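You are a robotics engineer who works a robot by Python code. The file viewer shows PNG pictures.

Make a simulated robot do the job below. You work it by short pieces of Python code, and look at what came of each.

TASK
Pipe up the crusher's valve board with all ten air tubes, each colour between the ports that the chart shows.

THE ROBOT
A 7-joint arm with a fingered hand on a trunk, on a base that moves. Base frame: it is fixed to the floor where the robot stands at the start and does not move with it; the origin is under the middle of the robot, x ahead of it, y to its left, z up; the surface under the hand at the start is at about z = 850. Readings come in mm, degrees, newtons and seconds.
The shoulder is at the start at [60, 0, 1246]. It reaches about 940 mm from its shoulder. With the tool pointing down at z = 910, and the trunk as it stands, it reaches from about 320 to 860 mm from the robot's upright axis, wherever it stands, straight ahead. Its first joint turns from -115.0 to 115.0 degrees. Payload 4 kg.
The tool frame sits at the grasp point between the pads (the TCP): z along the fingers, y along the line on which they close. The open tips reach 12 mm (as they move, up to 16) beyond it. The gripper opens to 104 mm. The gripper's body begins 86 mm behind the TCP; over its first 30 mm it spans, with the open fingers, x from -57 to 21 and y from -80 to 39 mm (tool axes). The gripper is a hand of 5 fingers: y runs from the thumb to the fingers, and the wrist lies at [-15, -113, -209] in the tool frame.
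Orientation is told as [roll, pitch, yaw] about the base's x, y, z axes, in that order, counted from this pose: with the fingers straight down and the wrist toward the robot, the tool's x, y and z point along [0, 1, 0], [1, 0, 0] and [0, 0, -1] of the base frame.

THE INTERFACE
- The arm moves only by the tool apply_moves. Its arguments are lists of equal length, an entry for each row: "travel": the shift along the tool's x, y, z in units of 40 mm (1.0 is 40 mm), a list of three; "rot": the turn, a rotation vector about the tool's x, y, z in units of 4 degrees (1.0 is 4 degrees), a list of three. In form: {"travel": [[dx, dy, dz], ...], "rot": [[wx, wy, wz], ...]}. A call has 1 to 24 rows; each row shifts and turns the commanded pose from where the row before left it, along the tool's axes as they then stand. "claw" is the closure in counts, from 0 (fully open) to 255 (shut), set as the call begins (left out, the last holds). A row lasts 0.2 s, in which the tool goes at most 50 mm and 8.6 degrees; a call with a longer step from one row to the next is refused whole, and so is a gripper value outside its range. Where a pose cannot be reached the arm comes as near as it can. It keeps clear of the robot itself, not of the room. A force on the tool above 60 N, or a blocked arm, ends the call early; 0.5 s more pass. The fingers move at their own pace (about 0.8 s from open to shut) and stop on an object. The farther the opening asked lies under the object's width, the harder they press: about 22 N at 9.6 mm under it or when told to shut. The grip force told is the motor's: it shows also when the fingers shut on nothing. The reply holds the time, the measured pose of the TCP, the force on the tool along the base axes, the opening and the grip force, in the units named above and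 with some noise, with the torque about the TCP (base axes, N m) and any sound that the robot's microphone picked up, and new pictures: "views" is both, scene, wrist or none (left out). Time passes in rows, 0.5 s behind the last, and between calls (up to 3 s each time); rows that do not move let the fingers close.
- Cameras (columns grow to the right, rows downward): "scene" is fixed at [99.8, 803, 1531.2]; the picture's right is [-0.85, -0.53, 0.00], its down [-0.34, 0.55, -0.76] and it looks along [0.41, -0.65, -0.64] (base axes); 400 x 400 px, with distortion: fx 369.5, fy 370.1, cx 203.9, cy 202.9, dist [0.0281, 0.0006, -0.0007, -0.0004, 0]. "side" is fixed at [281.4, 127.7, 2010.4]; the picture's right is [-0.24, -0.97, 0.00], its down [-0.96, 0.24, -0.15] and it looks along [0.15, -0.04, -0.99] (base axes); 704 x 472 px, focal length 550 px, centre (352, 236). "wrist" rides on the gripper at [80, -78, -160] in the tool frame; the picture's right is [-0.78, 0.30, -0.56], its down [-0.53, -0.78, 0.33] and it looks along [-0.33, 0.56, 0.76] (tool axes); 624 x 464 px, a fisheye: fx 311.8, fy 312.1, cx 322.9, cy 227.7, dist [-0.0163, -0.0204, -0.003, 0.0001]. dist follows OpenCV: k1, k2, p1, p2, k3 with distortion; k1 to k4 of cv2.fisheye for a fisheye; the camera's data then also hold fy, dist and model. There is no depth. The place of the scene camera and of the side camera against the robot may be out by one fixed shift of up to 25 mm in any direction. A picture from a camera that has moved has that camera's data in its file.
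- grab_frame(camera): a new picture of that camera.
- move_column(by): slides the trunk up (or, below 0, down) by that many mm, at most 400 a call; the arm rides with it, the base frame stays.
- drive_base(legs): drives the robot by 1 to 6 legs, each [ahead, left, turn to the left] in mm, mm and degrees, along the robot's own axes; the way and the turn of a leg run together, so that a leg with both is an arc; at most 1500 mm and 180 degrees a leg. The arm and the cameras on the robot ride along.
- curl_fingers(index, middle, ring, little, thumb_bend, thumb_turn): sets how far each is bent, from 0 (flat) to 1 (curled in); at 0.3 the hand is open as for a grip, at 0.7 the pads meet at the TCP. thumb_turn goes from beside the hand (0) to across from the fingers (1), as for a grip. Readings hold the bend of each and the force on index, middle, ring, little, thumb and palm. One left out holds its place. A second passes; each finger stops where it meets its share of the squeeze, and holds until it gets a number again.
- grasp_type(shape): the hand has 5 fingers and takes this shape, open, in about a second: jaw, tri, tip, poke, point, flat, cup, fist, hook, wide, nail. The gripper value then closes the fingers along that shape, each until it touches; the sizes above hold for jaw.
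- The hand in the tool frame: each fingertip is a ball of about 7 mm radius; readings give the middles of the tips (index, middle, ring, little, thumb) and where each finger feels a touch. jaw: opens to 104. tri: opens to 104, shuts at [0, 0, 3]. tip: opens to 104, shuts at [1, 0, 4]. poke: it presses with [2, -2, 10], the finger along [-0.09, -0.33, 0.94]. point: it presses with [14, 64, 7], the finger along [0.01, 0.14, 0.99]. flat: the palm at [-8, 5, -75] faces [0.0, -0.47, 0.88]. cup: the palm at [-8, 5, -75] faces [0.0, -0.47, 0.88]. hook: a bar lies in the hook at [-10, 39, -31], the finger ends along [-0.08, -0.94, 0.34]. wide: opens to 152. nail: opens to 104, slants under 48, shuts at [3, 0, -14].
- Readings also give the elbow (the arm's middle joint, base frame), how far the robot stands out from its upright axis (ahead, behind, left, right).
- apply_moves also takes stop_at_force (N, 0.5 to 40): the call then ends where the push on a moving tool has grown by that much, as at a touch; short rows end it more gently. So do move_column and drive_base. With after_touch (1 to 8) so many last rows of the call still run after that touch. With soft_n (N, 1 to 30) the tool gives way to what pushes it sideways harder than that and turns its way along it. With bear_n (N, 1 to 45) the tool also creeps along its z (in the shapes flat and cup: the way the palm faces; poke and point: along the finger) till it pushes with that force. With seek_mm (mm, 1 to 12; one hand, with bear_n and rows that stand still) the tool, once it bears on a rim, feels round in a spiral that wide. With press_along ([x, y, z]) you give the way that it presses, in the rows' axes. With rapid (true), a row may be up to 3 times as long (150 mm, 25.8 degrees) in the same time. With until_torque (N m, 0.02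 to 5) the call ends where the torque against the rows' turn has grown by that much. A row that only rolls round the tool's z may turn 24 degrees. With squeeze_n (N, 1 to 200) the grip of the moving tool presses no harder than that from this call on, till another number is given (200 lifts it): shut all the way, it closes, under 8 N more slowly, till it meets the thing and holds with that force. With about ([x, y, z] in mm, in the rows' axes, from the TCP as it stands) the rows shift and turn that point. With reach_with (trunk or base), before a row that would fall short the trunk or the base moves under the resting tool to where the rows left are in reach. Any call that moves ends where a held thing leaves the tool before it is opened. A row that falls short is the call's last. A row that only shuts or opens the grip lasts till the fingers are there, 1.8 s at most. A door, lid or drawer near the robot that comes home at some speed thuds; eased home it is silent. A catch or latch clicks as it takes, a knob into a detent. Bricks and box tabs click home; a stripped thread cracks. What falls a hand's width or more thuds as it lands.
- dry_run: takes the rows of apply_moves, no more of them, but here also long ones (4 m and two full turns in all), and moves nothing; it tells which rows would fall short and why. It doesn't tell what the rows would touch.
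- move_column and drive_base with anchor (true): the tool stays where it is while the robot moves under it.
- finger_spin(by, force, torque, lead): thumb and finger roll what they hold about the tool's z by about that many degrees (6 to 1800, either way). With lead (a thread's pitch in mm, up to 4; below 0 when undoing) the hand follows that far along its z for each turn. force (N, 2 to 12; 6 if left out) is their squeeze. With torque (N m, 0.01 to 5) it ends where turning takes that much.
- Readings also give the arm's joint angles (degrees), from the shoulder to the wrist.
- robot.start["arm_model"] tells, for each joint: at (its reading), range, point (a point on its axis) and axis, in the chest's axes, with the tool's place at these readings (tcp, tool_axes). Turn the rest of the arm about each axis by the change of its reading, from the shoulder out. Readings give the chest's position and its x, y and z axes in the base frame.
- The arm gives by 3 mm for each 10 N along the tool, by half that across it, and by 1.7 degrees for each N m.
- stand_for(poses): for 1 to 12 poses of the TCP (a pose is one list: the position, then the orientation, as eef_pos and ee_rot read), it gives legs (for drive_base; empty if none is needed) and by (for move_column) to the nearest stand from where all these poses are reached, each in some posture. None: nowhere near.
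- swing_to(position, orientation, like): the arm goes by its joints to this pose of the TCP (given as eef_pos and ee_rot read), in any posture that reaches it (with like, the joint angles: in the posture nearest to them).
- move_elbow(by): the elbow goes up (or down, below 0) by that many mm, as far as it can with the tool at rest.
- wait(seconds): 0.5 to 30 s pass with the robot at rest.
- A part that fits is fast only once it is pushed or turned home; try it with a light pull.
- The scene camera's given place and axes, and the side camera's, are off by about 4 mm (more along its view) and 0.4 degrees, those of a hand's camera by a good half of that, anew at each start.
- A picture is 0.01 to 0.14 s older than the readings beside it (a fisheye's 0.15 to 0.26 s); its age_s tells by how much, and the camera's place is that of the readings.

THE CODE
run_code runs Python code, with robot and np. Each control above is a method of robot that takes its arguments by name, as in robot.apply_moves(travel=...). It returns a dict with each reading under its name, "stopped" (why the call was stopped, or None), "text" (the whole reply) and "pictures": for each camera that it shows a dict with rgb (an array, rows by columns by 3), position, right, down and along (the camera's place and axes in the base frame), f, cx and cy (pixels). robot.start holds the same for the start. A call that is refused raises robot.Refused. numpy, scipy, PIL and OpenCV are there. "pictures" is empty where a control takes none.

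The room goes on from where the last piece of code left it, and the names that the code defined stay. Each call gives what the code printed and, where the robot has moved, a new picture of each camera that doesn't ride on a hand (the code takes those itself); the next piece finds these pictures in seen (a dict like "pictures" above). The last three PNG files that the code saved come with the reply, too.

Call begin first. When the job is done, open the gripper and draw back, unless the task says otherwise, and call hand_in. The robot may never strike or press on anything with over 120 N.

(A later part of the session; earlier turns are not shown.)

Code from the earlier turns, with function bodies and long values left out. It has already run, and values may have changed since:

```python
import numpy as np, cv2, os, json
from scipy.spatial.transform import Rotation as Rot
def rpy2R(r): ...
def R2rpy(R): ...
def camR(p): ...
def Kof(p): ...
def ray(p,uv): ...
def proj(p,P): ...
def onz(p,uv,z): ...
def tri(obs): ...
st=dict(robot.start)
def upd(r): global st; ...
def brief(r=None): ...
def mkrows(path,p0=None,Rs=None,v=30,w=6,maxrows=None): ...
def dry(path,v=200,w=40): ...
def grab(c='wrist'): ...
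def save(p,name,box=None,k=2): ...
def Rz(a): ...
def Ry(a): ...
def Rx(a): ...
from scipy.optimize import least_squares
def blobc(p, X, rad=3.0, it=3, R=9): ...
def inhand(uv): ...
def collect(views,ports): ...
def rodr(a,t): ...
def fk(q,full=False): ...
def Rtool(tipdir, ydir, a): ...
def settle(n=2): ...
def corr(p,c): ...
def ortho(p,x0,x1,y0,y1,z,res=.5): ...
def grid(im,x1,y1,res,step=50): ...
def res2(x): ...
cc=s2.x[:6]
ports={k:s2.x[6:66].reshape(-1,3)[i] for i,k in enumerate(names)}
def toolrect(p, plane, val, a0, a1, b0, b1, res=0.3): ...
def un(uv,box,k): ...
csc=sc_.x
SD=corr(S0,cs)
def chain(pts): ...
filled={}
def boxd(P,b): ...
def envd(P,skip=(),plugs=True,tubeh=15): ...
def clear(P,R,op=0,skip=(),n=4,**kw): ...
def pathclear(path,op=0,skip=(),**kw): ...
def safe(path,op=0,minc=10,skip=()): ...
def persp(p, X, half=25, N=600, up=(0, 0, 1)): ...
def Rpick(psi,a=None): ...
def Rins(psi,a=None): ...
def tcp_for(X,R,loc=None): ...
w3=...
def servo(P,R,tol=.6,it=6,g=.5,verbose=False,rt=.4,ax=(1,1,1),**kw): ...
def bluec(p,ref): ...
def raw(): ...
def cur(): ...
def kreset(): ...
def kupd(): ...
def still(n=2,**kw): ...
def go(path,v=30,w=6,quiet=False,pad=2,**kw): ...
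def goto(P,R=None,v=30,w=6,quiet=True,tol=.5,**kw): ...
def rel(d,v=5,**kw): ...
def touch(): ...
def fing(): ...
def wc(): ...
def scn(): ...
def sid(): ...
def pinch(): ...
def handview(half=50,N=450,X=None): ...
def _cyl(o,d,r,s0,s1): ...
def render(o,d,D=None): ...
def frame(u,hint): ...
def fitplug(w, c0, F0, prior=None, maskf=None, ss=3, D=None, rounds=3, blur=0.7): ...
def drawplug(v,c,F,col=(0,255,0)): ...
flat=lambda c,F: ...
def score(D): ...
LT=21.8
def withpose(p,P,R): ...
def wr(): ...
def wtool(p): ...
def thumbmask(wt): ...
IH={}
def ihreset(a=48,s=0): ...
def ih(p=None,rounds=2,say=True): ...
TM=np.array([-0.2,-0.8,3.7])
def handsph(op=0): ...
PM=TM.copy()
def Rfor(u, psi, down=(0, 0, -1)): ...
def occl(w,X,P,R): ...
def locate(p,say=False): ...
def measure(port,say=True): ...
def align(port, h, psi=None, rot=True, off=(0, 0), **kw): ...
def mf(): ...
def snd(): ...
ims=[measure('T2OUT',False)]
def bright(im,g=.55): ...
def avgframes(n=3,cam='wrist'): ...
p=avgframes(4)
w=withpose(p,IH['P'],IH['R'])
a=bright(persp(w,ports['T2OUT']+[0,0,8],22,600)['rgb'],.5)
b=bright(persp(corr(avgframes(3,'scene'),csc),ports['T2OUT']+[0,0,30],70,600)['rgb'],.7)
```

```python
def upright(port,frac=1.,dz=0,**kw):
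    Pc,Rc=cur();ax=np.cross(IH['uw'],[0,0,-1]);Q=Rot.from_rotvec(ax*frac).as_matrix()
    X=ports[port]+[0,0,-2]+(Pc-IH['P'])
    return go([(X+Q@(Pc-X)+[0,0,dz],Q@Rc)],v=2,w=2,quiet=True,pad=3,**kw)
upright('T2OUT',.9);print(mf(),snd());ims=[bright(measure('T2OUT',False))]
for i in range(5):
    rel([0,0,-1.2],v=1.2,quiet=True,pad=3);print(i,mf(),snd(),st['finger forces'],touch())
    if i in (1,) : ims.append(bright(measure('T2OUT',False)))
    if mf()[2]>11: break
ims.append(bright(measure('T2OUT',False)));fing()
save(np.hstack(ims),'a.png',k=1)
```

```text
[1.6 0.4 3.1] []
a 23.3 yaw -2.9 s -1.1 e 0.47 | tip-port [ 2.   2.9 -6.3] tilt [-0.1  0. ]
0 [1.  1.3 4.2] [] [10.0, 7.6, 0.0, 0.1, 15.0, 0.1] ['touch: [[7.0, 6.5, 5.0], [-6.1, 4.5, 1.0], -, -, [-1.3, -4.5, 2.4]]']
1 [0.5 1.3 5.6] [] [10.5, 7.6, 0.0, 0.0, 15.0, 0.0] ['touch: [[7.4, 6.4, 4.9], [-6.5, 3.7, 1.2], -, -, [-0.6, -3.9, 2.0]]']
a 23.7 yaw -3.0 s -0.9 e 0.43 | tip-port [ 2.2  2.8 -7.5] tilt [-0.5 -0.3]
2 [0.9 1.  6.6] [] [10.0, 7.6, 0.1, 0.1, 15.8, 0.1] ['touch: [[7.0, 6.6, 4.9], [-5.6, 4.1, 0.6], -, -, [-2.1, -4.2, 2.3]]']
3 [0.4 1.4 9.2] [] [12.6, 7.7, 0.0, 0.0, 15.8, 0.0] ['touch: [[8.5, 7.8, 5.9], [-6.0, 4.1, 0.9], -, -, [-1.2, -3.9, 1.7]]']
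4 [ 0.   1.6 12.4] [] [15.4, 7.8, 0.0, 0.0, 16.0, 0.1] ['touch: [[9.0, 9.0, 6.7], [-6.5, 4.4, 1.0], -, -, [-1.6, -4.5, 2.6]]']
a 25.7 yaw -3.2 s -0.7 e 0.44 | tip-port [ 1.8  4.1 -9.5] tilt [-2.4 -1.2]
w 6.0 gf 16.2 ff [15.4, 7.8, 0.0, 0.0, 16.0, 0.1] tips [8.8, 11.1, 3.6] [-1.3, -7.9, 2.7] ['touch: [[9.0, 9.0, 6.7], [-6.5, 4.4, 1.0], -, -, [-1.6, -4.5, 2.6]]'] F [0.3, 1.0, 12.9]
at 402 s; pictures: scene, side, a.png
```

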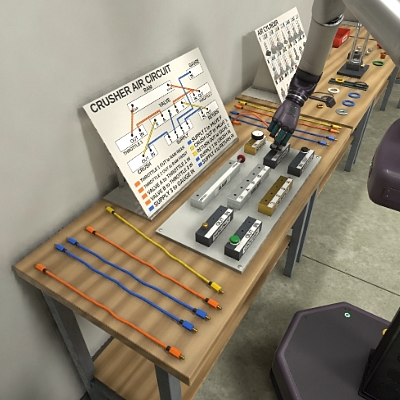

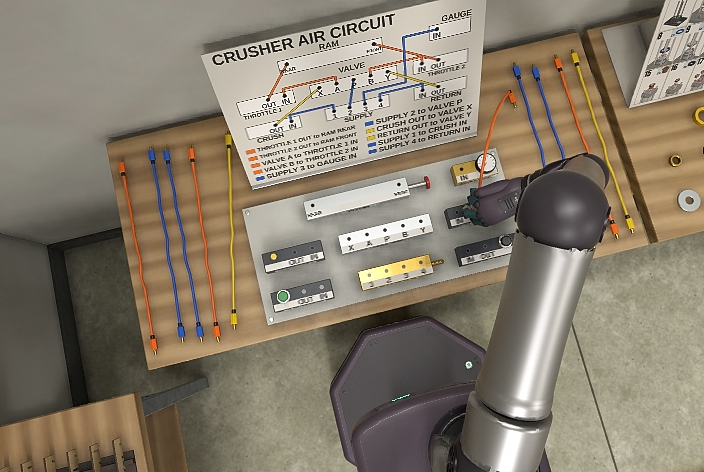

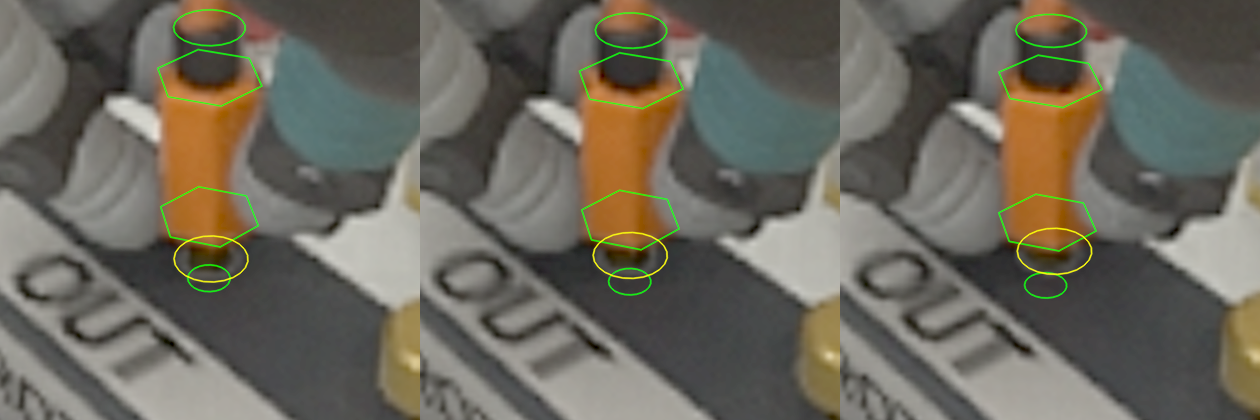

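```python
rel([0,0,3],v=1.5,quiet=True,pad=3);print(mf())
still(4,claw=208);fing();ims=[bright(measure('T2OUT',False))]
rel([0,0,6],v=3,quiet=True)
still(5,claw=255,squeeze_n=14);still(3);fing();IH['c']=IH['c']+6*IH['u'];ims.append(bright(measure('T2OUT',False)))
for i in range(8):
    rel([0,0,-1.2],v=1.2,quiet=True,pad=3);print(i,mf(),snd(),st['finger forces'],touch())
    if mf()[2]>13 or snd(): break
ims.append(bright(measure('T2OUT',False)));fing()
save(np.hstack(ims),'a.png',k=1)
```

```text
[1.4 1.9 7.6]
w 20.4 gf 0.0 ff [0.0, 0.0, 0.1, 0.0, 0.1, 0.0] tips [8.7, 16.9, 4.4] [0.4, -18.2, 2.8] [] F [-0.3, 0.0, 0.7]
a 27.7 yaw -2.6 s -1.8 e 0.33 | tip-port [ 0.8  2.3 -7.2] tilt [-4.4 -1. ]
w 6.4 gf 13.9 ff [6.9, 5.9, 0.0, 0.0, 11.0, 0.1] tips [8.4, 10.8, 3.7] [-0.1, -10.0, 2.6] ['touch: [[5.9, 6.9, 5.4], [-6.3, 5.1, 2.3], -, -, [1.0, -5.4, 1.7]]'] F [-0.7, 1.6, 0.6]
a 24.7 yaw 0.0 s 2.2 e 0.49 | tip-port [ 1.5  2.3 -7.4] tilt [-2.5  2.4]
0 [-1.4 -0.1  1. ] [] [7.0, 5.9, 0.1, 0.0, 11.9, 0.1] ['touch: [[6.4, 7.0, 5.2], [-5.4, 4.6, 1.9], -, -, [1.1, -5.5, 2.4]]']
1 [-0.8  0.1  3.8] [] [6.8, 6.5, 0.0, 0.0, 12.3, 0.0] ['touch: [[6.4, 6.2, 5.3], [-6.2, 5.9, 2.2], -, -, [0.6, -4.5, 2.4]]']
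2 [-2.   0.3  5.9] [] [8.1, 6.6, 0.1, 0.0, 12.1, 0.1] ['touch: [[5.7, 7.2, 4.9], [-5.9, 4.7, 2.0], -, -, [0.4, -5.7, 2.0]]']
3 [-1.2 -0.3  8.2] [] [7.7, 7.7, 0.1, 0.0, 12.4, 0.1] ['touch: [[4.9, 7.3, 5.2], [-5.8, 4.9, 1.7], -, -, [0.1, -4.4, 2.2]]']
4 [-1.5 -0.9  9.9] [] [8.3, 7.8, 0.0, 0.0, 13.2, 0.0] ['touch: [[6.4, 6.5, 4.8], [-5.9, 4.9, 2.0], -, -, [0.2, -4.7, 1.9]]']
5 [-1.8 -0.8 10.8] [] [8.5, 7.9, 0.0, 0.0, 13.2, 0.0] ['touch: [[6.3, 7.0, 5.4], [-4.8, 4.5, 1.8], -, -, [-0.3, -5.2, 1.4]]']
6 [-2.2 -1.  12.3] [] [8.8, 8.2, 0.0, 0.0, 13.5, 0.1] ['touch: [[5.4, 7.0, 5.2], [-5.9, 4.7, 1.5], -, -, [-0.5, -5.2, 2.3]]']
7 [-2.1 -0.9 12.4] [] [12.0, 8.2, 0.0, 0.1, 13.5, 0.0] ['touch: [[7.4, 6.0, 6.8], [-5.7, 4.5, 2.4], -, -, [0.2, -4.8, 1.9]]']
a 22.6 yaw -0.9 s -0.7 e 0.44 | tip-port [ 1.2  1.8 -8.9] tilt [-0.1  2.3]
w 6.7 gf 13.8 ff [12.0, 8.2, 0.0, 0.1, 13.5, 0.0] tips [9.1, 9.3, 3.5] [-0.1, -10.0, 2.6] ['touch: [[7.4, 6.0, 6.8], [-5.7, 4.5, 2.4], -, -, [0.2, -4.8, 1.9]]'] F [-2.3, -1.5, 11.9]
at 417 s; pictures: scene, side, a.png
```

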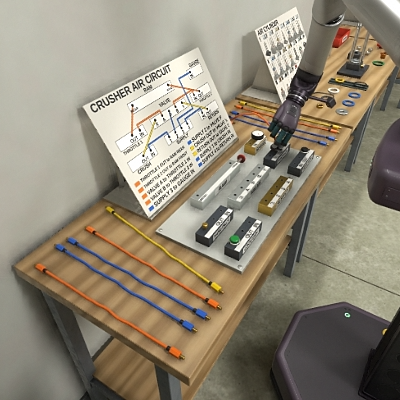

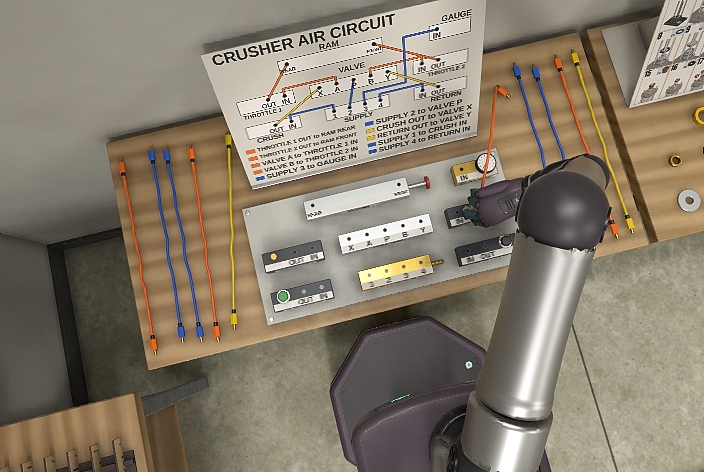

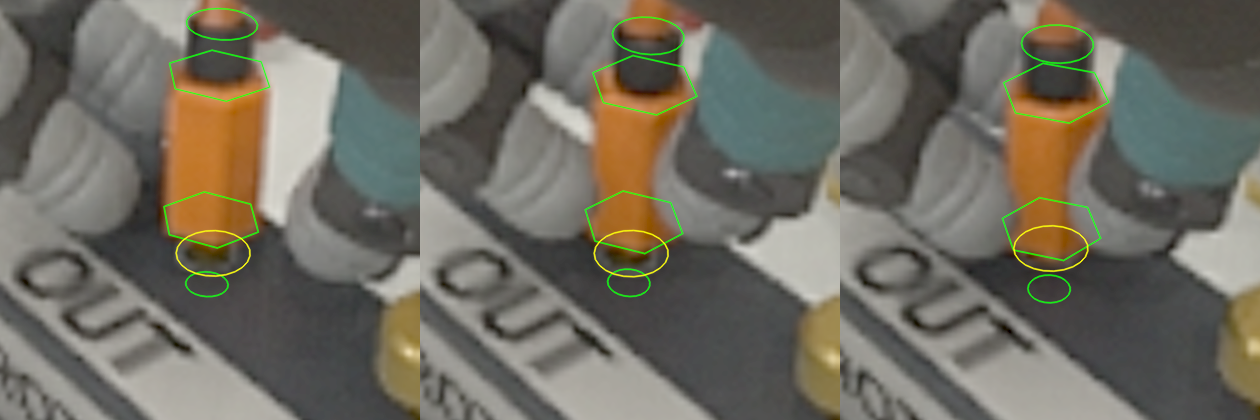

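```python
def depth(port,say=True,d0=8):
    # pose of a plug standing in a port, axis held through the port's mouth
    p=avgframes(2);held=IH.get('held',True);P,R=locate(p);w=withpose(p,P,R);X=ports[port]
    def pr(c,F):
        u=F[:,2];m=c+u*(X[2]-c[2])/u[2];return np.r_[(m-X)[:2]/.2,u[:2]/.03]
    wt=wtool(p);F0=frame([0,0,-1],R@IH['F'][:,0])
    c,F,e=fitplug(w,X+[0,0,LT-d0],F0,prior=pr,rounds=2)
    dd=X[2]-(c+F[:,2]*LT)[2]
    if say: print(port,'depth %.1f'%dd,'tilt',np.degrees(F[:2,2]),'e %.2f'%e)
    return dd,bright(drawplug(persp(w,X+[0,0,12],28,420),c,F)),c,P,R
rel([0,0,4],v=2,quiet=True);still(4,claw=205);print(mf())
rel([0,0,5],v=3,quiet=True);dd,im,c,P,R_=depth('T2OUT');ims=[im]
print('pinch rel plug centre',P+R_@PM-c)
tgt=c+[0,0,8]-(P+R_@PM);tgt[:2]+=[1,1.5];rel(tgt,v=3,quiet=True);print(tgt)
still(5,claw=255,squeeze_n=22);still(2);fing();IH['c']=PM+8*IH['u'];ims.append(bright(measure('T2OUT',False)))
for i in range(7):
    rel([0,0,-2],v=2,quiet=True,pad=2);print(i,mf(),snd(),st['finger forces'],touch())
    if mf()[2]>20 or snd(): break
ims.append(bright(measure('T2OUT',False)));fing();brief()
save(np.hstack(ims),'a.png',k=1)
```

```text
[-0.1 -0.4  0.7]
T2OUT depth 8.4 tilt [-1.1 -0.1] e 0.33
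pinch rel plug centre [ 1.5 -1.3  1.9]
[-0.5  2.8  6.1]
w 2.5 gf 15.3 ff [10.5, 2.3, 0.1, 0.1, 13.7, 0.0] tips [8.5, 10.0, 4.9] [0.2, -10.1, 2.5] ['touch: [[5.8, 5.1, 4.8], [-5.2, -0.2, 2.9], -, -, [0.2, -5.0, 3.3]]'] F [0.1, -1.5, -0.5]
a 22.8 yaw -3.7 s 11.4 e 0.42 | tip-port [  1.7   3.1 -10.7] tilt [ 0.5 -0.5]
0 [ 0.1 -1.2  2.9] [] [14.8, 7.2, 0.0, 0.0, 20.5, 0.1] ['touch: [[5.1, 6.7, 4.8], [-5.4, -0.3, 3.1], -, -, [-0.6, -5.0, 1.7]]']
1 [-0.4 -1.8  5.9] [] [15.0, 9.3, 0.0, 0.0, 21.7, 0.0] ['touch: [[5.5, 6.5, 5.4], [-4.6, 0.5, 3.0], -, -, [0.0, -5.5, 1.9]]']
2 [-0.1 -2.5  9. ] ['heard: snap'] [15.0, 9.0, 0.0, 0.0, 22.9, 0.1] ['touch: [[5.4, 6.5, 5.3], [-5.3, -0.4, 2.0], -, -, [-0.5, -5.1, 1.8]]']
a 22.5 yaw -4.6 s 9.3 e 0.41 | tip-port [  1.    1.6 -10.2] tilt [ 1.2 -1.4]
w 1.7 gf 22.0 ff [15.0, 9.0, 0.0, 0.0, 22.9, 0.1] tips [4.4, 11.3, 5.6] [-2.2, -8.9, 1.8] ['touch: [[5.4, 6.5, 5.3], [-5.3, -0.4, 2.0], -, -, [-0.5, -5.1, 1.8]]'] F [0.3, -2.0, 9.1]
t 428.1 pos [455.5, -167.6, 913.3] rot [-23.2, -3.0, 109.0] F [0.3, -2.0, 9.1] T [-0.05, -0.01, 0.03] w 1.7 ff [15.0, 9.0, 0.0, 0.0, 22.9, 0.1] stop None ['mean force: [-0.09, -2.52, 8.98]', 'touch: [[5.4, 6.5, 5.3], [-5.3, -0.4, 2.0], -, -, [-0.5, -5.1, 1.8]]', "joints allow a turn about the tool's z of: [210.0, -180.0]", 'heard: snap']
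at 428 s; pictures: scene, side, a.png
```

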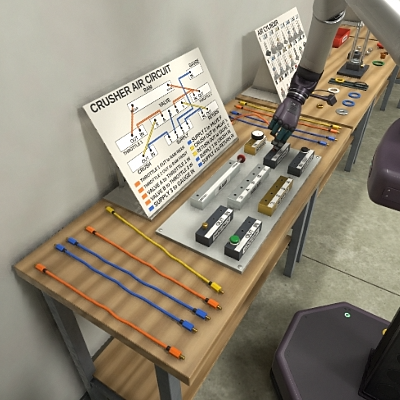

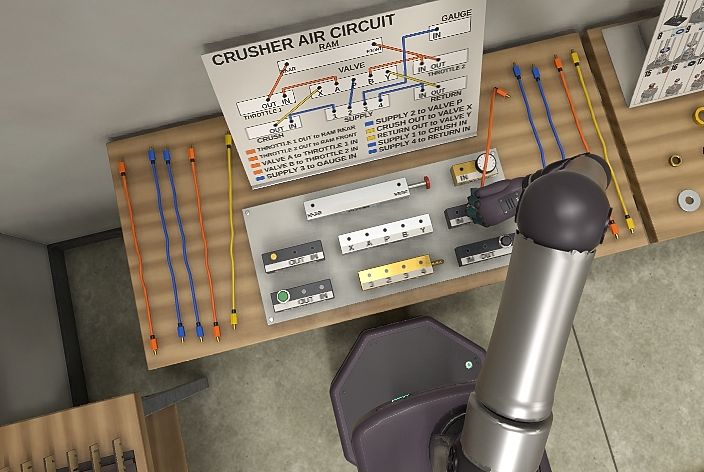

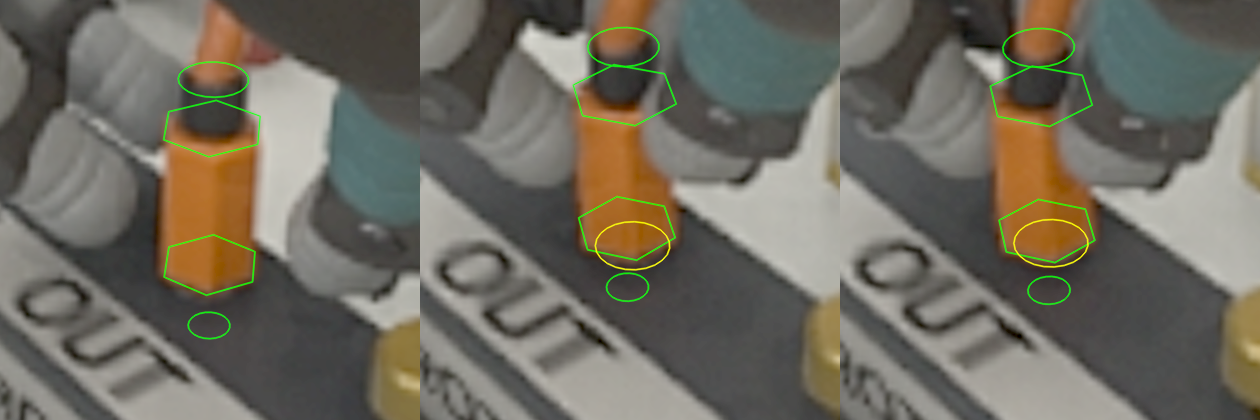

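```python
rel([0,0,-2],v=2,quiet=True);print(mf(),snd())
for i in range(7):
    rel([0,0,1.5],v=1.5,quiet=True);print(mf(),snd())
    if mf()[2]<-3: break
rel([0,0,-1.5],v=1.5,quiet=True)
still(4,claw=205);IH['held']=True;dd,im,c,P,R_=depth('T2OUT',d0=10);ims=[im]
p_,R_=cur();go([(p_+[-12,-4,15],R_),(p_+[-50,-18,70],R_)],v=10,quiet=True);IH['held']=False
dd,im,c,P,R_=depth('T2OUT',d0=10);ims.append(im);filled['T2OUT']='o'
save(np.hstack(ims),'a.png',k=1);save(grab('scene'),'b.png',box=(200,40,380,200),k=5)
```

```text
[-0.2 -3.  10.1] []
[-0.9 -2.9  8.6] []
[-0.3 -2.9  5.3] []
[-0.2 -3.2  2. ] []
[ 0.4 -3.3  0.2] []
[ 0.2 -2.6 -0.1] []
[ 0.6 -3.1 -2.2] []
[ 0.9 -2.4 -4.1] []
T2OUT depth 9.0 tilt [1.3 0.9] e 0.55
T2OUT depth 11.2 tilt [-4.1 -3.5] e 0.60
at 439 s; pictures: scene, side, a.png, b.png
```

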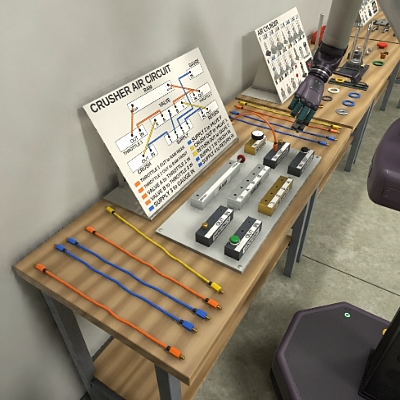

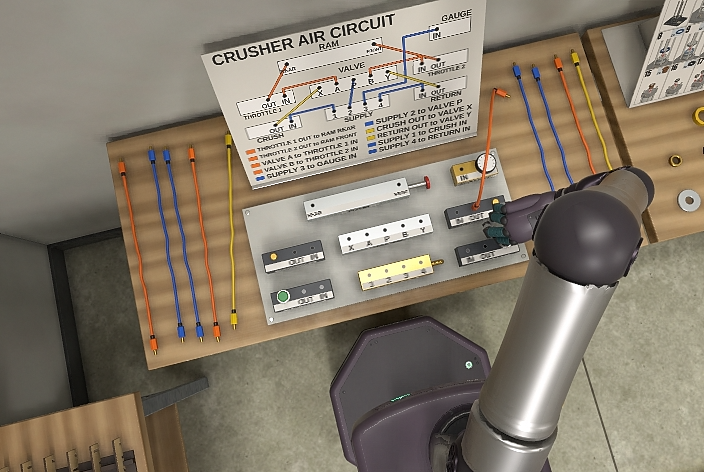

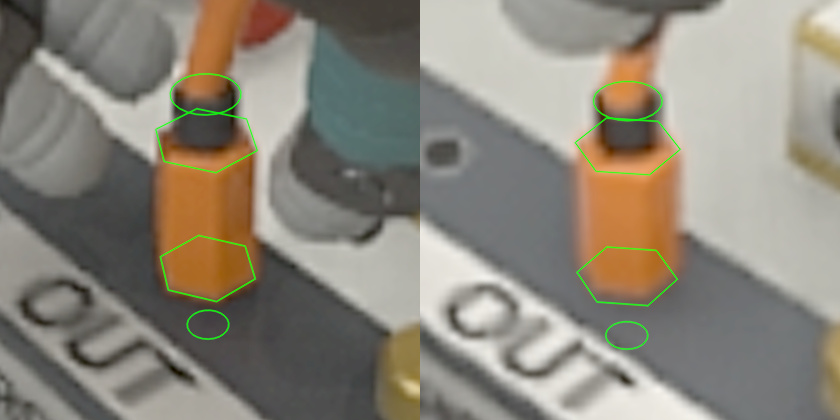

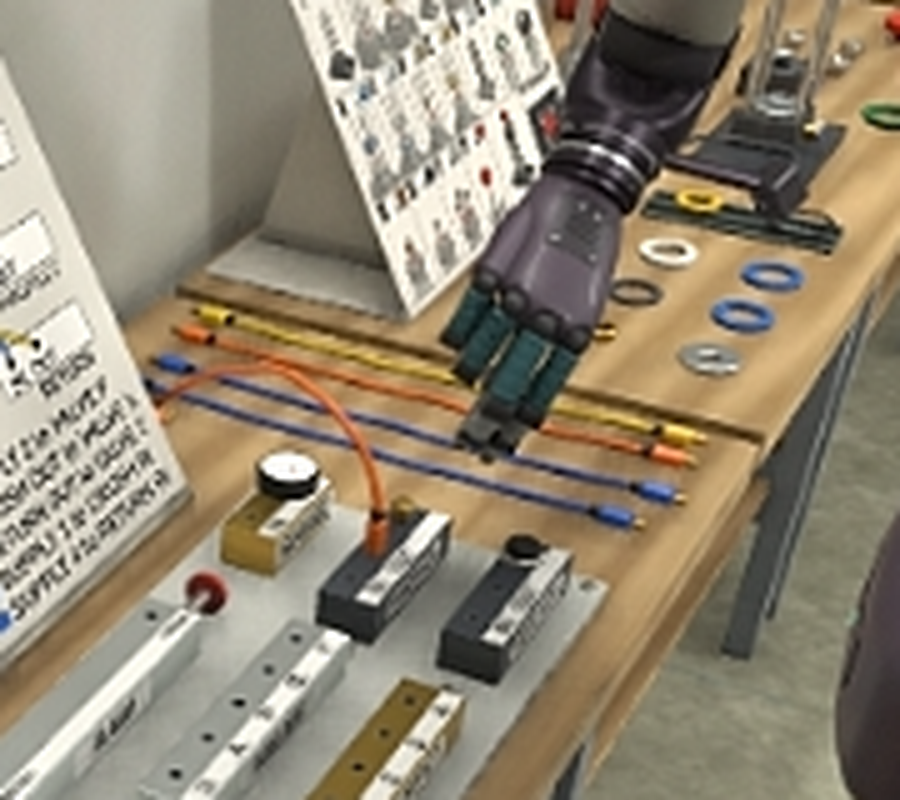

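```python
sc=scn();sd=sid()
E=onz(sd,(496,91),856)[0];Rt=ports['T2OUT'];print('end',E,'plug tip',onz(sd,(511,96),856)[0])
dv=(E-Rt)*[1,1,0];dv/=np.linalg.norm(dv);nv=np.cross([0,0,1],dv)
arch=[]
for uv in [(378,505),(368,455),(345,410),(305,375),(262,366),(220,375),(185,395),(162,412)]:
    d=ray(sc,un(uv,(200,40),5))[0];t=((Rt-sc['position'])@nv)/(d@nv);X=sc['position']+t*d;arch.append(X);print(X,round((X-Rt)@dv),proj(sd,X)[0])
save(sd,'a.png',box=(440,70,560,230),k=6)
```

```text
end [ 701.6 -295.7  856. ] plug tip [ 682.5 -324.4  856. ]
[ 458.3 -167.8  923.9] 3 [477.5 203.2]
[ 471.8 -175.   951.7] 18 [482.3 192.7]
[ 495.3 -187.3  970.4] 44 [487.3 177.3]
[ 532.8 -207.   975.7] 87 [492.4 155.9]
[ 572.6 -227.9  962.6] 132 [495.2 136.5]
[ 612.8 -249.   936.3] 177 [496.4 120. ]
[ 647.9 -267.5  903.5] 217 [496.1 108.2]
[ 672.2 -280.3  877.5] 244 [495.5 101. ]
at 439 s; pictures: a.png
```

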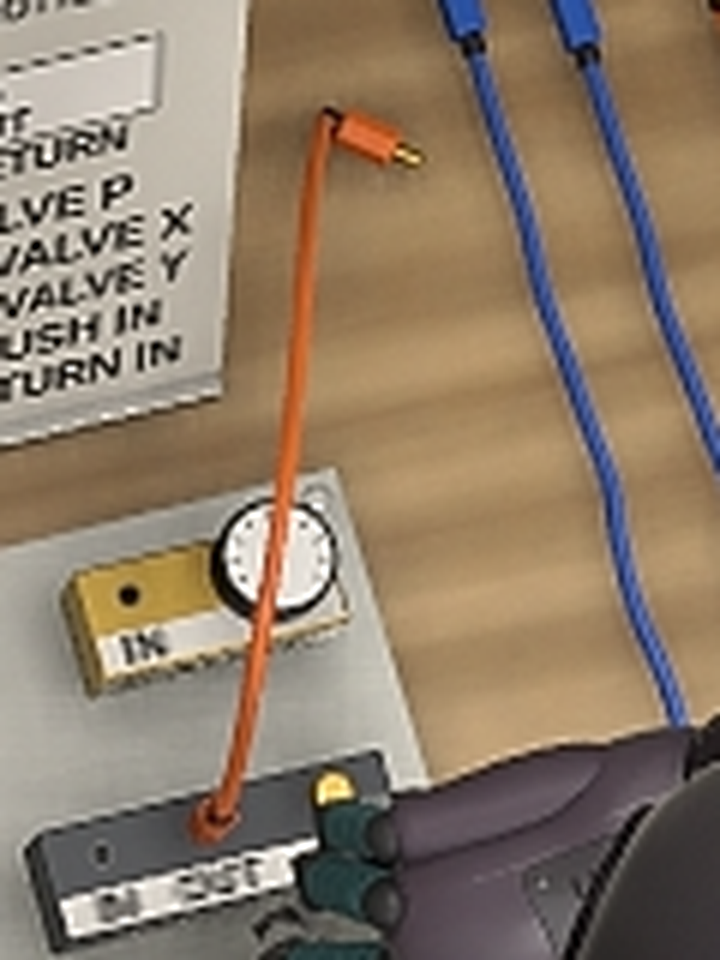

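```python
R=rpy2R([0,0,62]);P=np.array([588,-237,938.])
path=[(cur()[0]+[0,0,70],cur()[1]),(P+[0,0,100],R),(P,R)]
if safe(path,op=30,minc=8):
    go(path[:2],claw=150,squeeze_n=3);goto(P,R,v=12);a=grab()
    still(10,claw=255,squeeze_n=3);fing();b=grab()
    rel([-10,-10,100],v=12);fing();c_=grab()
    save(np.hstack([q['rgb'][170:400,200:440] for q in (a,b,c_)]),'a.png',k=2);save(grab('scene'),'b.png',box=(200,20,380,200),k=4)
```

```text
t 442.3 pos [587.6, -236.8, 1039.3] rot [-0.1, -0.1, 62.1] F [0.4, 0.6, 0.0] T [0.01, 0.01, 0.0] w 42.0 ff [0.0, 0.1, 0.0, 0.0, 0.1, 0.0] stop None ['mean force: [0.2, -0.14, 0.12]', "joints allow a turn about the tool's z of: [120.0, -70.0]"]
w 0.0 gf 2.5 ff [0.0, 0.0, 0.1, 0.0, 0.1, 0.0] tips [9.0, 0.8, 3.9] [-0.6, -5.8, 4.7] [] F [0.9, -0.4, 0.4]
t 451.5 pos [577.4, -245.4, 1039.6] rot [-0.1, -0.1, 62.1] F [-2.1, 2.2, -1.7] T [-0.04, -0.04, 0.0] w 0.0 ff [0.0, 0.1, 0.1, 0.0, 0.1, 0.1] stop None ['mean force: [-1.91, 1.34, -2.22]', "joints allow a turn about the tool's z of: [120.0, -70.0]"]
w 0.0 gf 3.5 ff [0.0, 0.1, 0.1, 0.0, 0.1, 0.1] tips [9.2, 2.6, 4.3] [-0.6, -5.8, 4.7] [] F [-2.1, 2.2, -1.7]
at 452 s; pictures: scene, side, a.png, b.png
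```

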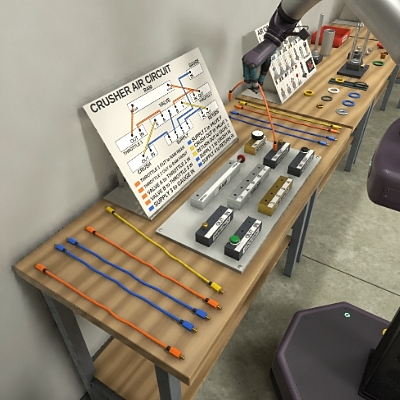

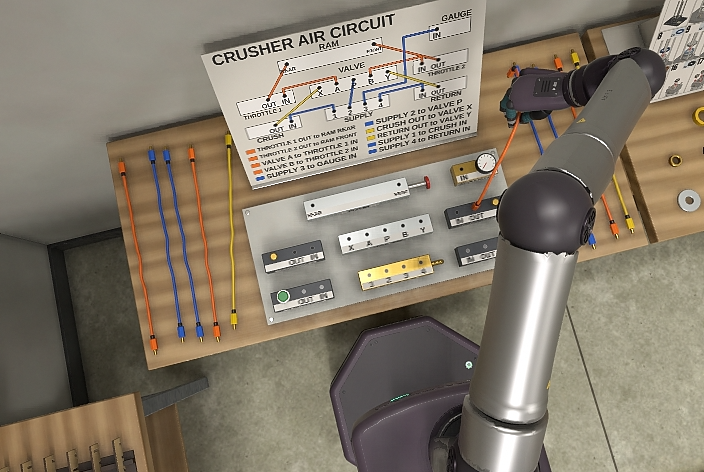

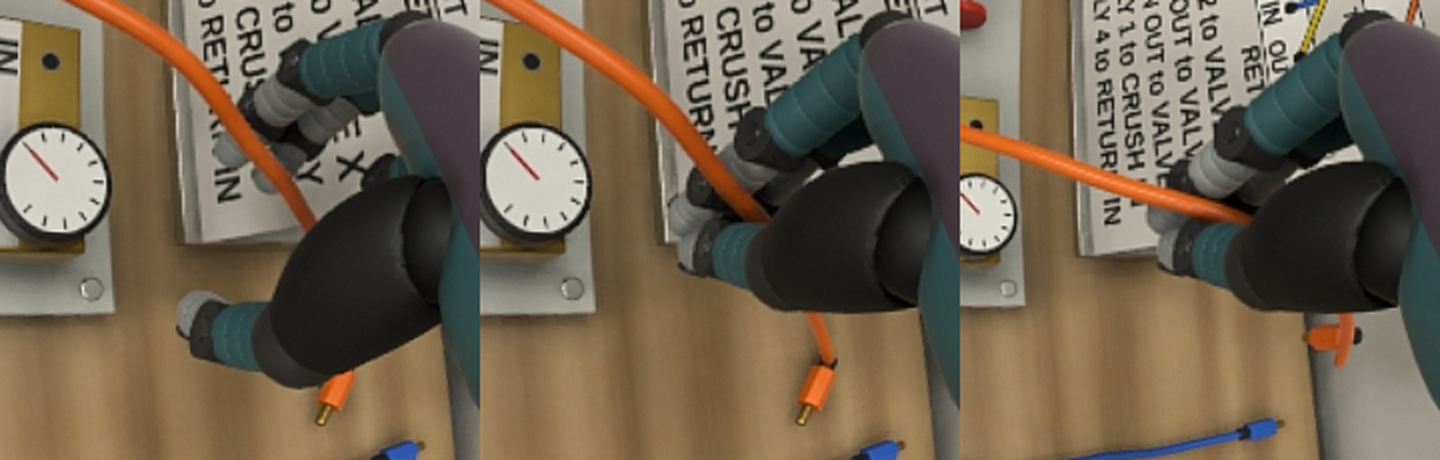

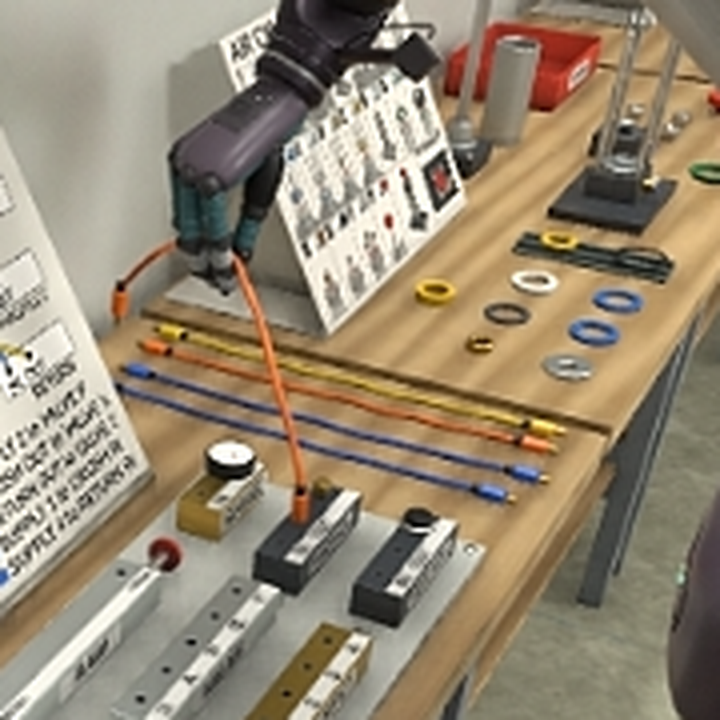

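```python
def around(Rt,az,r,z): return np.array([Rt[0]+r*np.cos(np.radians(az)),Rt[1]+r*np.sin(np.radians(az)),z])
path=[(around(Rt,az,r,z),rpy2R([0,0,ps])) for az,r,z,ps in [(-36,115,1025,55),(-60,115,1020,35),(-90,115,1020,10),(-120,115,1020,-18),(-150,115,1015,-45),(-175,115,1010,-65)]]
if safe(path,minc=8):
    go(path[:3],v=12,w=4);go(path[3:],v=12,w=4);print(st['joint angles'],st['elbow'])
    save(grab(),'a.png',k=1.2);save(grab('scene'),'b.png',box=(220,40,400,260),k=4)
```

```text
t 457.4 pos [454.8, -281.9, 1019.2] rot [0.3, 0.1, 10.3] F [0.5, 0.1, -0.9] T [0.01, 0.0, 0.0] w 0.0 ff [0.0, 0.0, 0.1, 0.1, 0.0, 0.1] stop None ['mean force: [-0.03, -0.02, -0.11]', "joints allow a turn about the tool's z of: [250.0, -290.0]"]
t 462.7 pos [340.7, -176.4, 1011.2] rot [0.1, 0.0, -65.1] F [-0.1, 0.0, -0.5] T [0.02, 0.0, 0.0] w 0.0 ff [0.1, 0.0, 0.0, 0.0, 0.0, 0.1] stop None ['mean force: [-0.32, 0.01, -0.08]', "joints allow a turn about the tool's z of: [200.0, -360.0]"]
[-29.6, 39.7, -53.8, 140.9, -8.5, -10.9, 63.7] [254.9, 106.2, 1514.4]
at 463 s; pictures: scene, side, a.png, b.png
```

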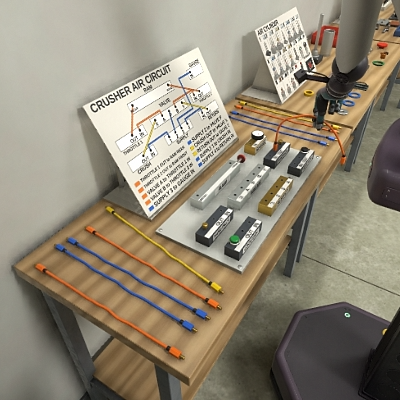

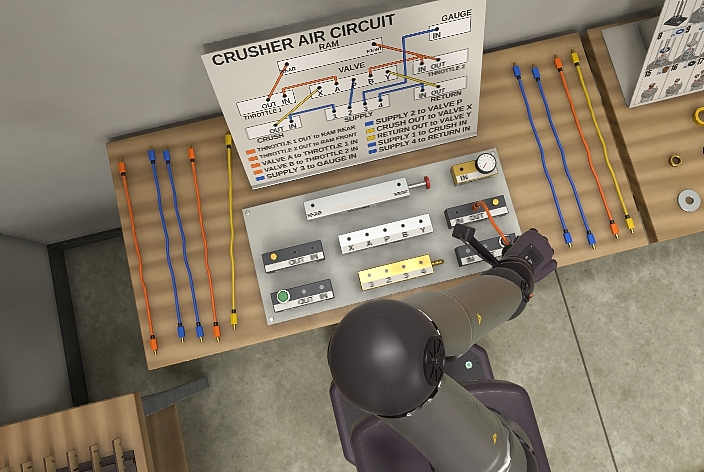

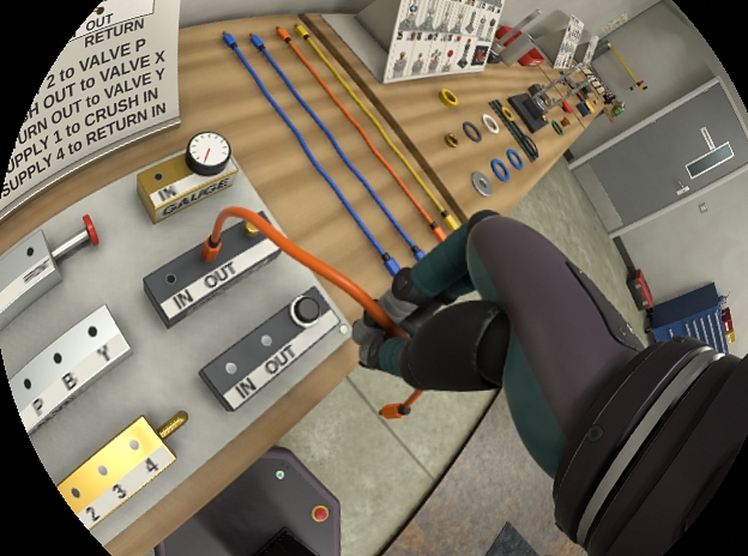

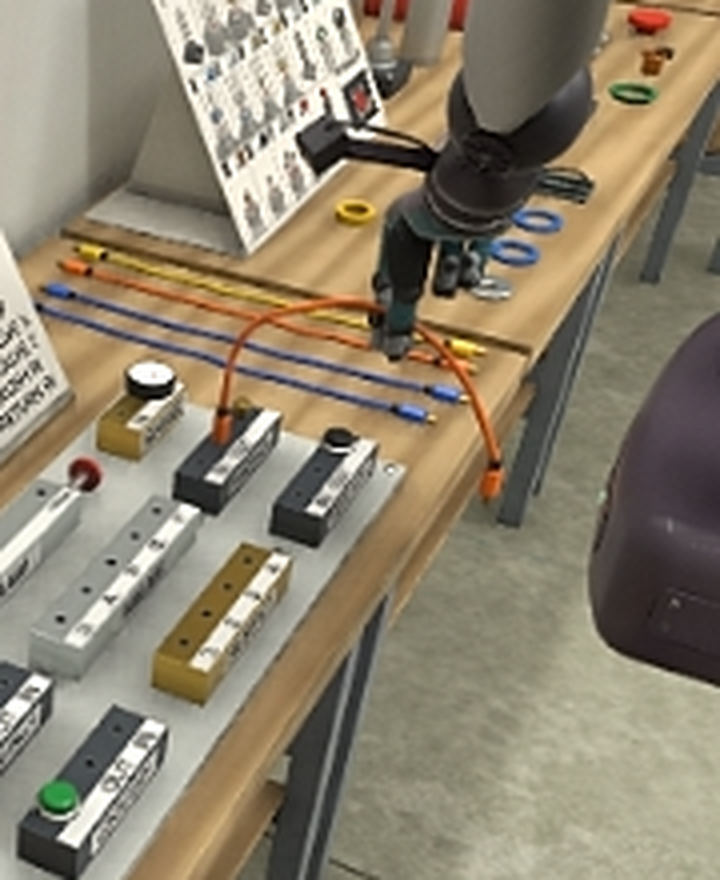

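```python
R=rpy2R([0,0,-75]);path=[(around(Rt,-177,125,945),R)]
if safe(path,minc=8):
    go(path,v=10);still(4,claw=150);rel([0,0,90],v=15);upd(robot.wait(seconds=3))
    save(grab(),'a.png',k=1.2);save(grab('scene'),'b.png',box=(220,60,400,280),k=4)
```

```text
t 466.6 pos [330.1, -173.0, 944.5] rot [-0.2, -0.1, -74.8] F [0.3, 0.1, 0.5] T [-0.03, -0.02, 0.0] w 0.0 ff [0.0, 0.0, 0.0, 0.0, 0.0, 0.0] stop None ['mean force: [-0.14, 0.32, -0.47]', "joints allow a turn about the tool's z of: [200.0, -360.0]"]
t 470.3 pos [329.9, -171.9, 1034.6] rot [-0.2, -0.1, -75.2] F [-0.5, 0.0, -0.8] T [0.0, 0.04, 0.0] w 41.3 ff [0.0, 0.0, 0.1, 0.0, 0.0, 0.0] stop None ['mean force: [0.01, 0.15, 0.34]', "joints allow a turn about the tool's z of: [190.0, -360.0]"]
at 473 s; pictures: scene, side, a.png, b.png
```

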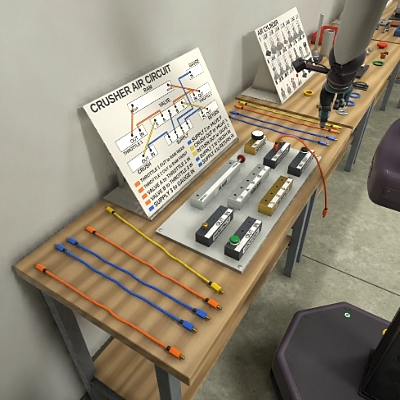

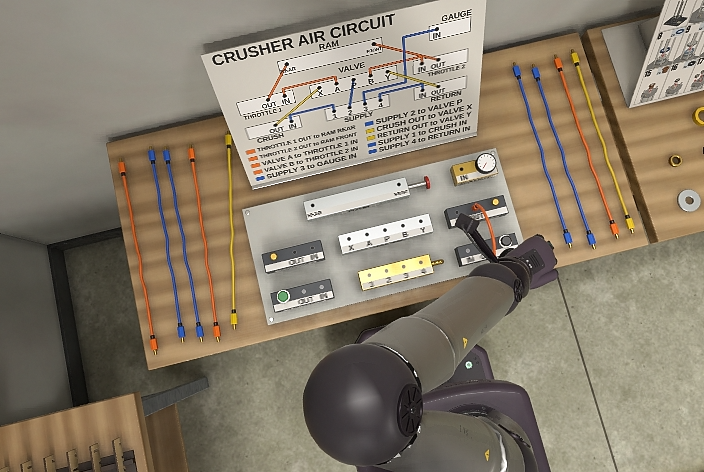

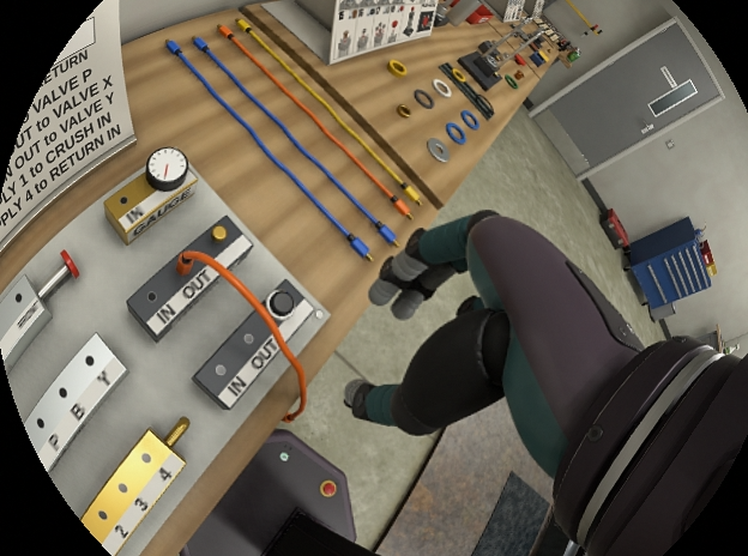

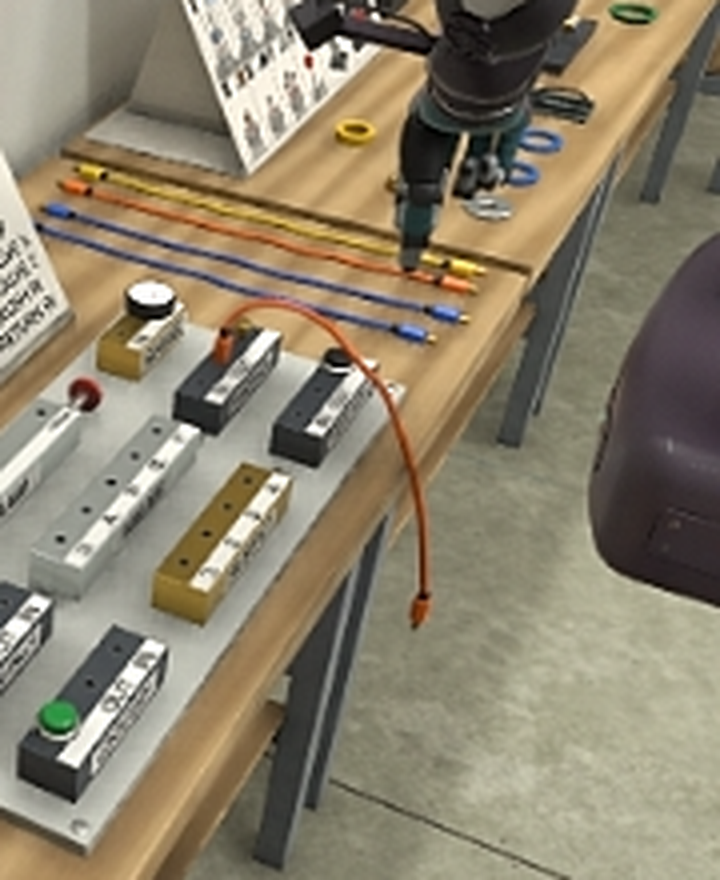

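```python
w=wr();sc=scn()
Xh,e=tri([(sc,un((421,610),(220,60),4)),(w,un((288,418),(0,0),1.2))]);print(Xh,e)
print('platform',onz(w,[un(v,(0,0),1.2) for v in [(385,550),(440,470),(490,400)]],0))
print('platform w3',onz(corr(w3,cc),[un(v,(0,0),2) for v in [(195,925),(255,780),(385,490),(200,325)]],0))
print('left table',onz(SD,[(143,394),(0,424),(155,470),(176,407),(207,378)],850),onz(SD,[(176,407),(207,378),(187,470)],200))
print('base',onz(SD,[(330,385),(362,337),(420,316),(490,352),(345,470)],250))
s2=scn();print(np.abs(s2['rgb'][195:225,310:340].astype(int)-sc['rgb'][195:225,310:340]).max())
for ps,a in [(90,40),(60,40),(30,40),(0,40),(120,40)]:
    R=Rins(ps,a);P=tcp_for(Xh,R,TM);print(ps,clear(P,R,op=15,n=2),robot.stand_for(poses=[P.tolist()+R2rpy(R).tolist()])['text'].replace('\n',' '))
```

```text
[ 257.6 -178.1  710. ] [0.034963882033760996, 0.11017861704092848]
platform [[-552.1 -125.9    0. ]
 [-590.7 -540.9    0. ]
 [-681.7 -981.7    0. ]]
platform w3 [[ -519.4 -1072.9     0. ]
 [ -479.1  -621.1     0. ]
 [ -505.7   118.5     0. ]
 [-1876.3   576.      0. ]]
left table [[253.3 578.4 850. ]
 [265.1 868.5 850. ]
 [103.6 582.1 850. ]
 [212.2 518.4 850. ]
 [252.9 446.1 850. ]] [[169.3 736.9 200. ]
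 [233.  623.9 200. ]
 [-24.5 740.1 200. ]]
base [[ 122.3  245.4  250. ]
 [ 240.   113.9  250. ]
 [ 259.   -79.3  250. ]
 [  99.2 -262.1  250. ]
 [-130.7  260.   250. ]]
5
90 [(28.5, 'mid', 'table'), (31.1, 'curl', 'table')] legs: [] by: 0.0
60 [(19.2, 'mid', 'table'), (21.8, 'curl', 'table')] legs: [] by: 0.0
30 [(5.7, 'mid', 'table'), (10.9, 'curl', 'table')] legs: [] by: 0.0
0 [(-7.9, 'mid', 'table'), (-4.9, 'index', 'table')] legs: [] by: 0.0
120 [(26.1, 'thumb', 'table'), (33.7, 'curl', 'table')] legs: [] by: 0.0
at 473 s; pictures: scene, side
```

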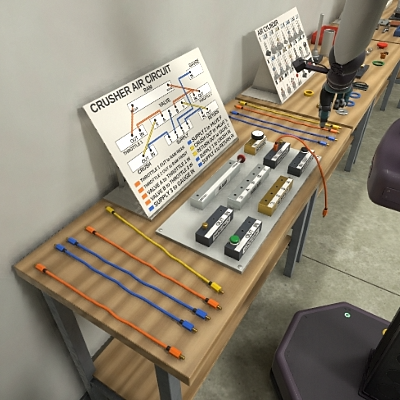

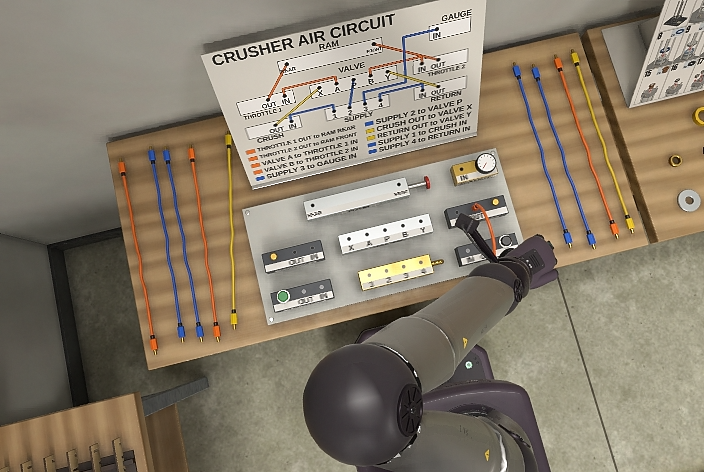

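```python
R=Rins(90,45);P=tcp_for(Xh+[-45,0,2],R,TM)
path=[([330,-230,1060],rpy2R([0,0,0])),([290,-250,1030],rpy2R([-20,0,70])),([210,-230,900],rpy2R([-35,0,90])),(P,R)]
if safe(path,op=15,minc=15):
    go(path,claw=190);goto(P,R);print(st['joint angles'],st['elbow']);w=wr()
    c,F,e=fitplug(w,Xh,frame([0,0,-1],[0,1,0]));print(c,F[:,2]*100,e)
    save(drawplug(persp(w,c,70,700),c,F),'a.png',k=1)
```

```text
t 482.8 pos [209.2, -177.4, 715.3] rot [-44.9, 0.1, 90.2] F [0.1, -0.4, -0.1] T [0.01, 0.01, 0.0] w 27.0 ff [0.0, 0.1, 0.0, 0.0, 0.0, 0.0] stop None ['mean force: [0.41, -0.08, -0.69]', "joints allow a turn about the tool's z of: [90.0, -110.0]"]
[66.8, 97.1, -17.0, 95.5, -104.0, -67.6, -78.8] [199.8, -317.7, 1199.0]
[ 263.5 -173.2  713.2] [ 33.8   6.4 -93.9] 0.05750042934845369
at 484 s; pictures: scene, side, a.png
```

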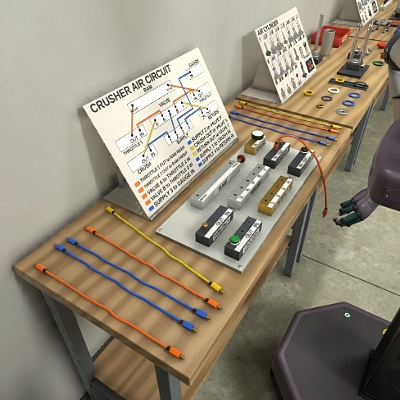

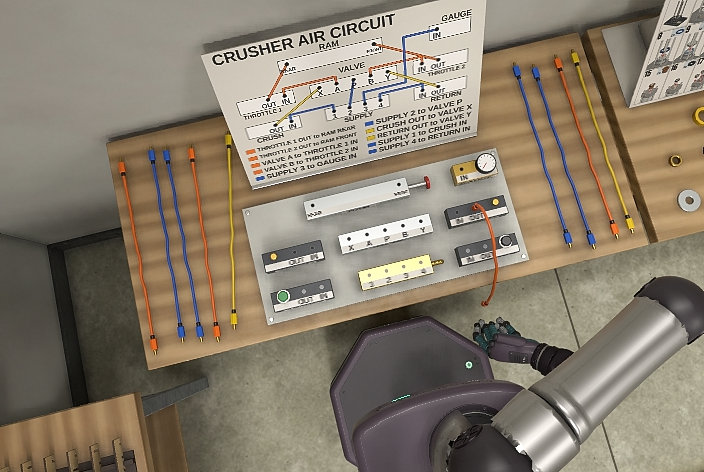

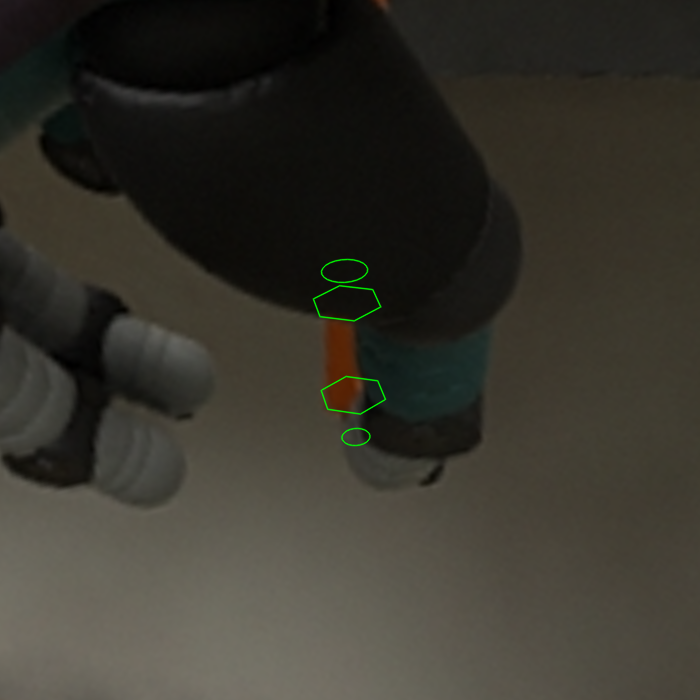

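```python
def vertprior(c,F): return F[:2,2]/.08
def look2(X,poses):
    obs=[];ims=[];us=[]
    for P,R in poses:
        goto(P,R,v=20);w=wr()
        c,F,e=fitplug(w,X,frame([0,0,-1],[0,1,0]),prior=vertprior,rounds=4);print(c,F[:,2]*100,round(e,2))
        obs.append((w,proj(w,c)[0]));ims.append(bright(drawplug(persp(w,c,45,400),c,F),.7));us.append(F[:,2])
    X,e=tri(obs);print('tri',X,e);return X,np.mean(us,0),ims
R2=Rins(55,45)
Xh,uh,ims=look2(Xh,[(tcp_for(Xh+[-45,12,50],R2,TM),R2),(tcp_for(Xh+[-45,-10,45],R,TM),R)])
save(np.hstack(ims),'a.png',k=1)
```

```text
[ 265.3 -178.1  711.3] [-10.    0.9 -99.5] 0.11
[ 263.4 -175.3  711.2] [ -4.   -2.5 -99.9] 0.16
tri [ 259.5 -177.   713.4] [0.4707459138928583, 0.47760086659053297]
at 490 s; pictures: scene, side, a.png
```

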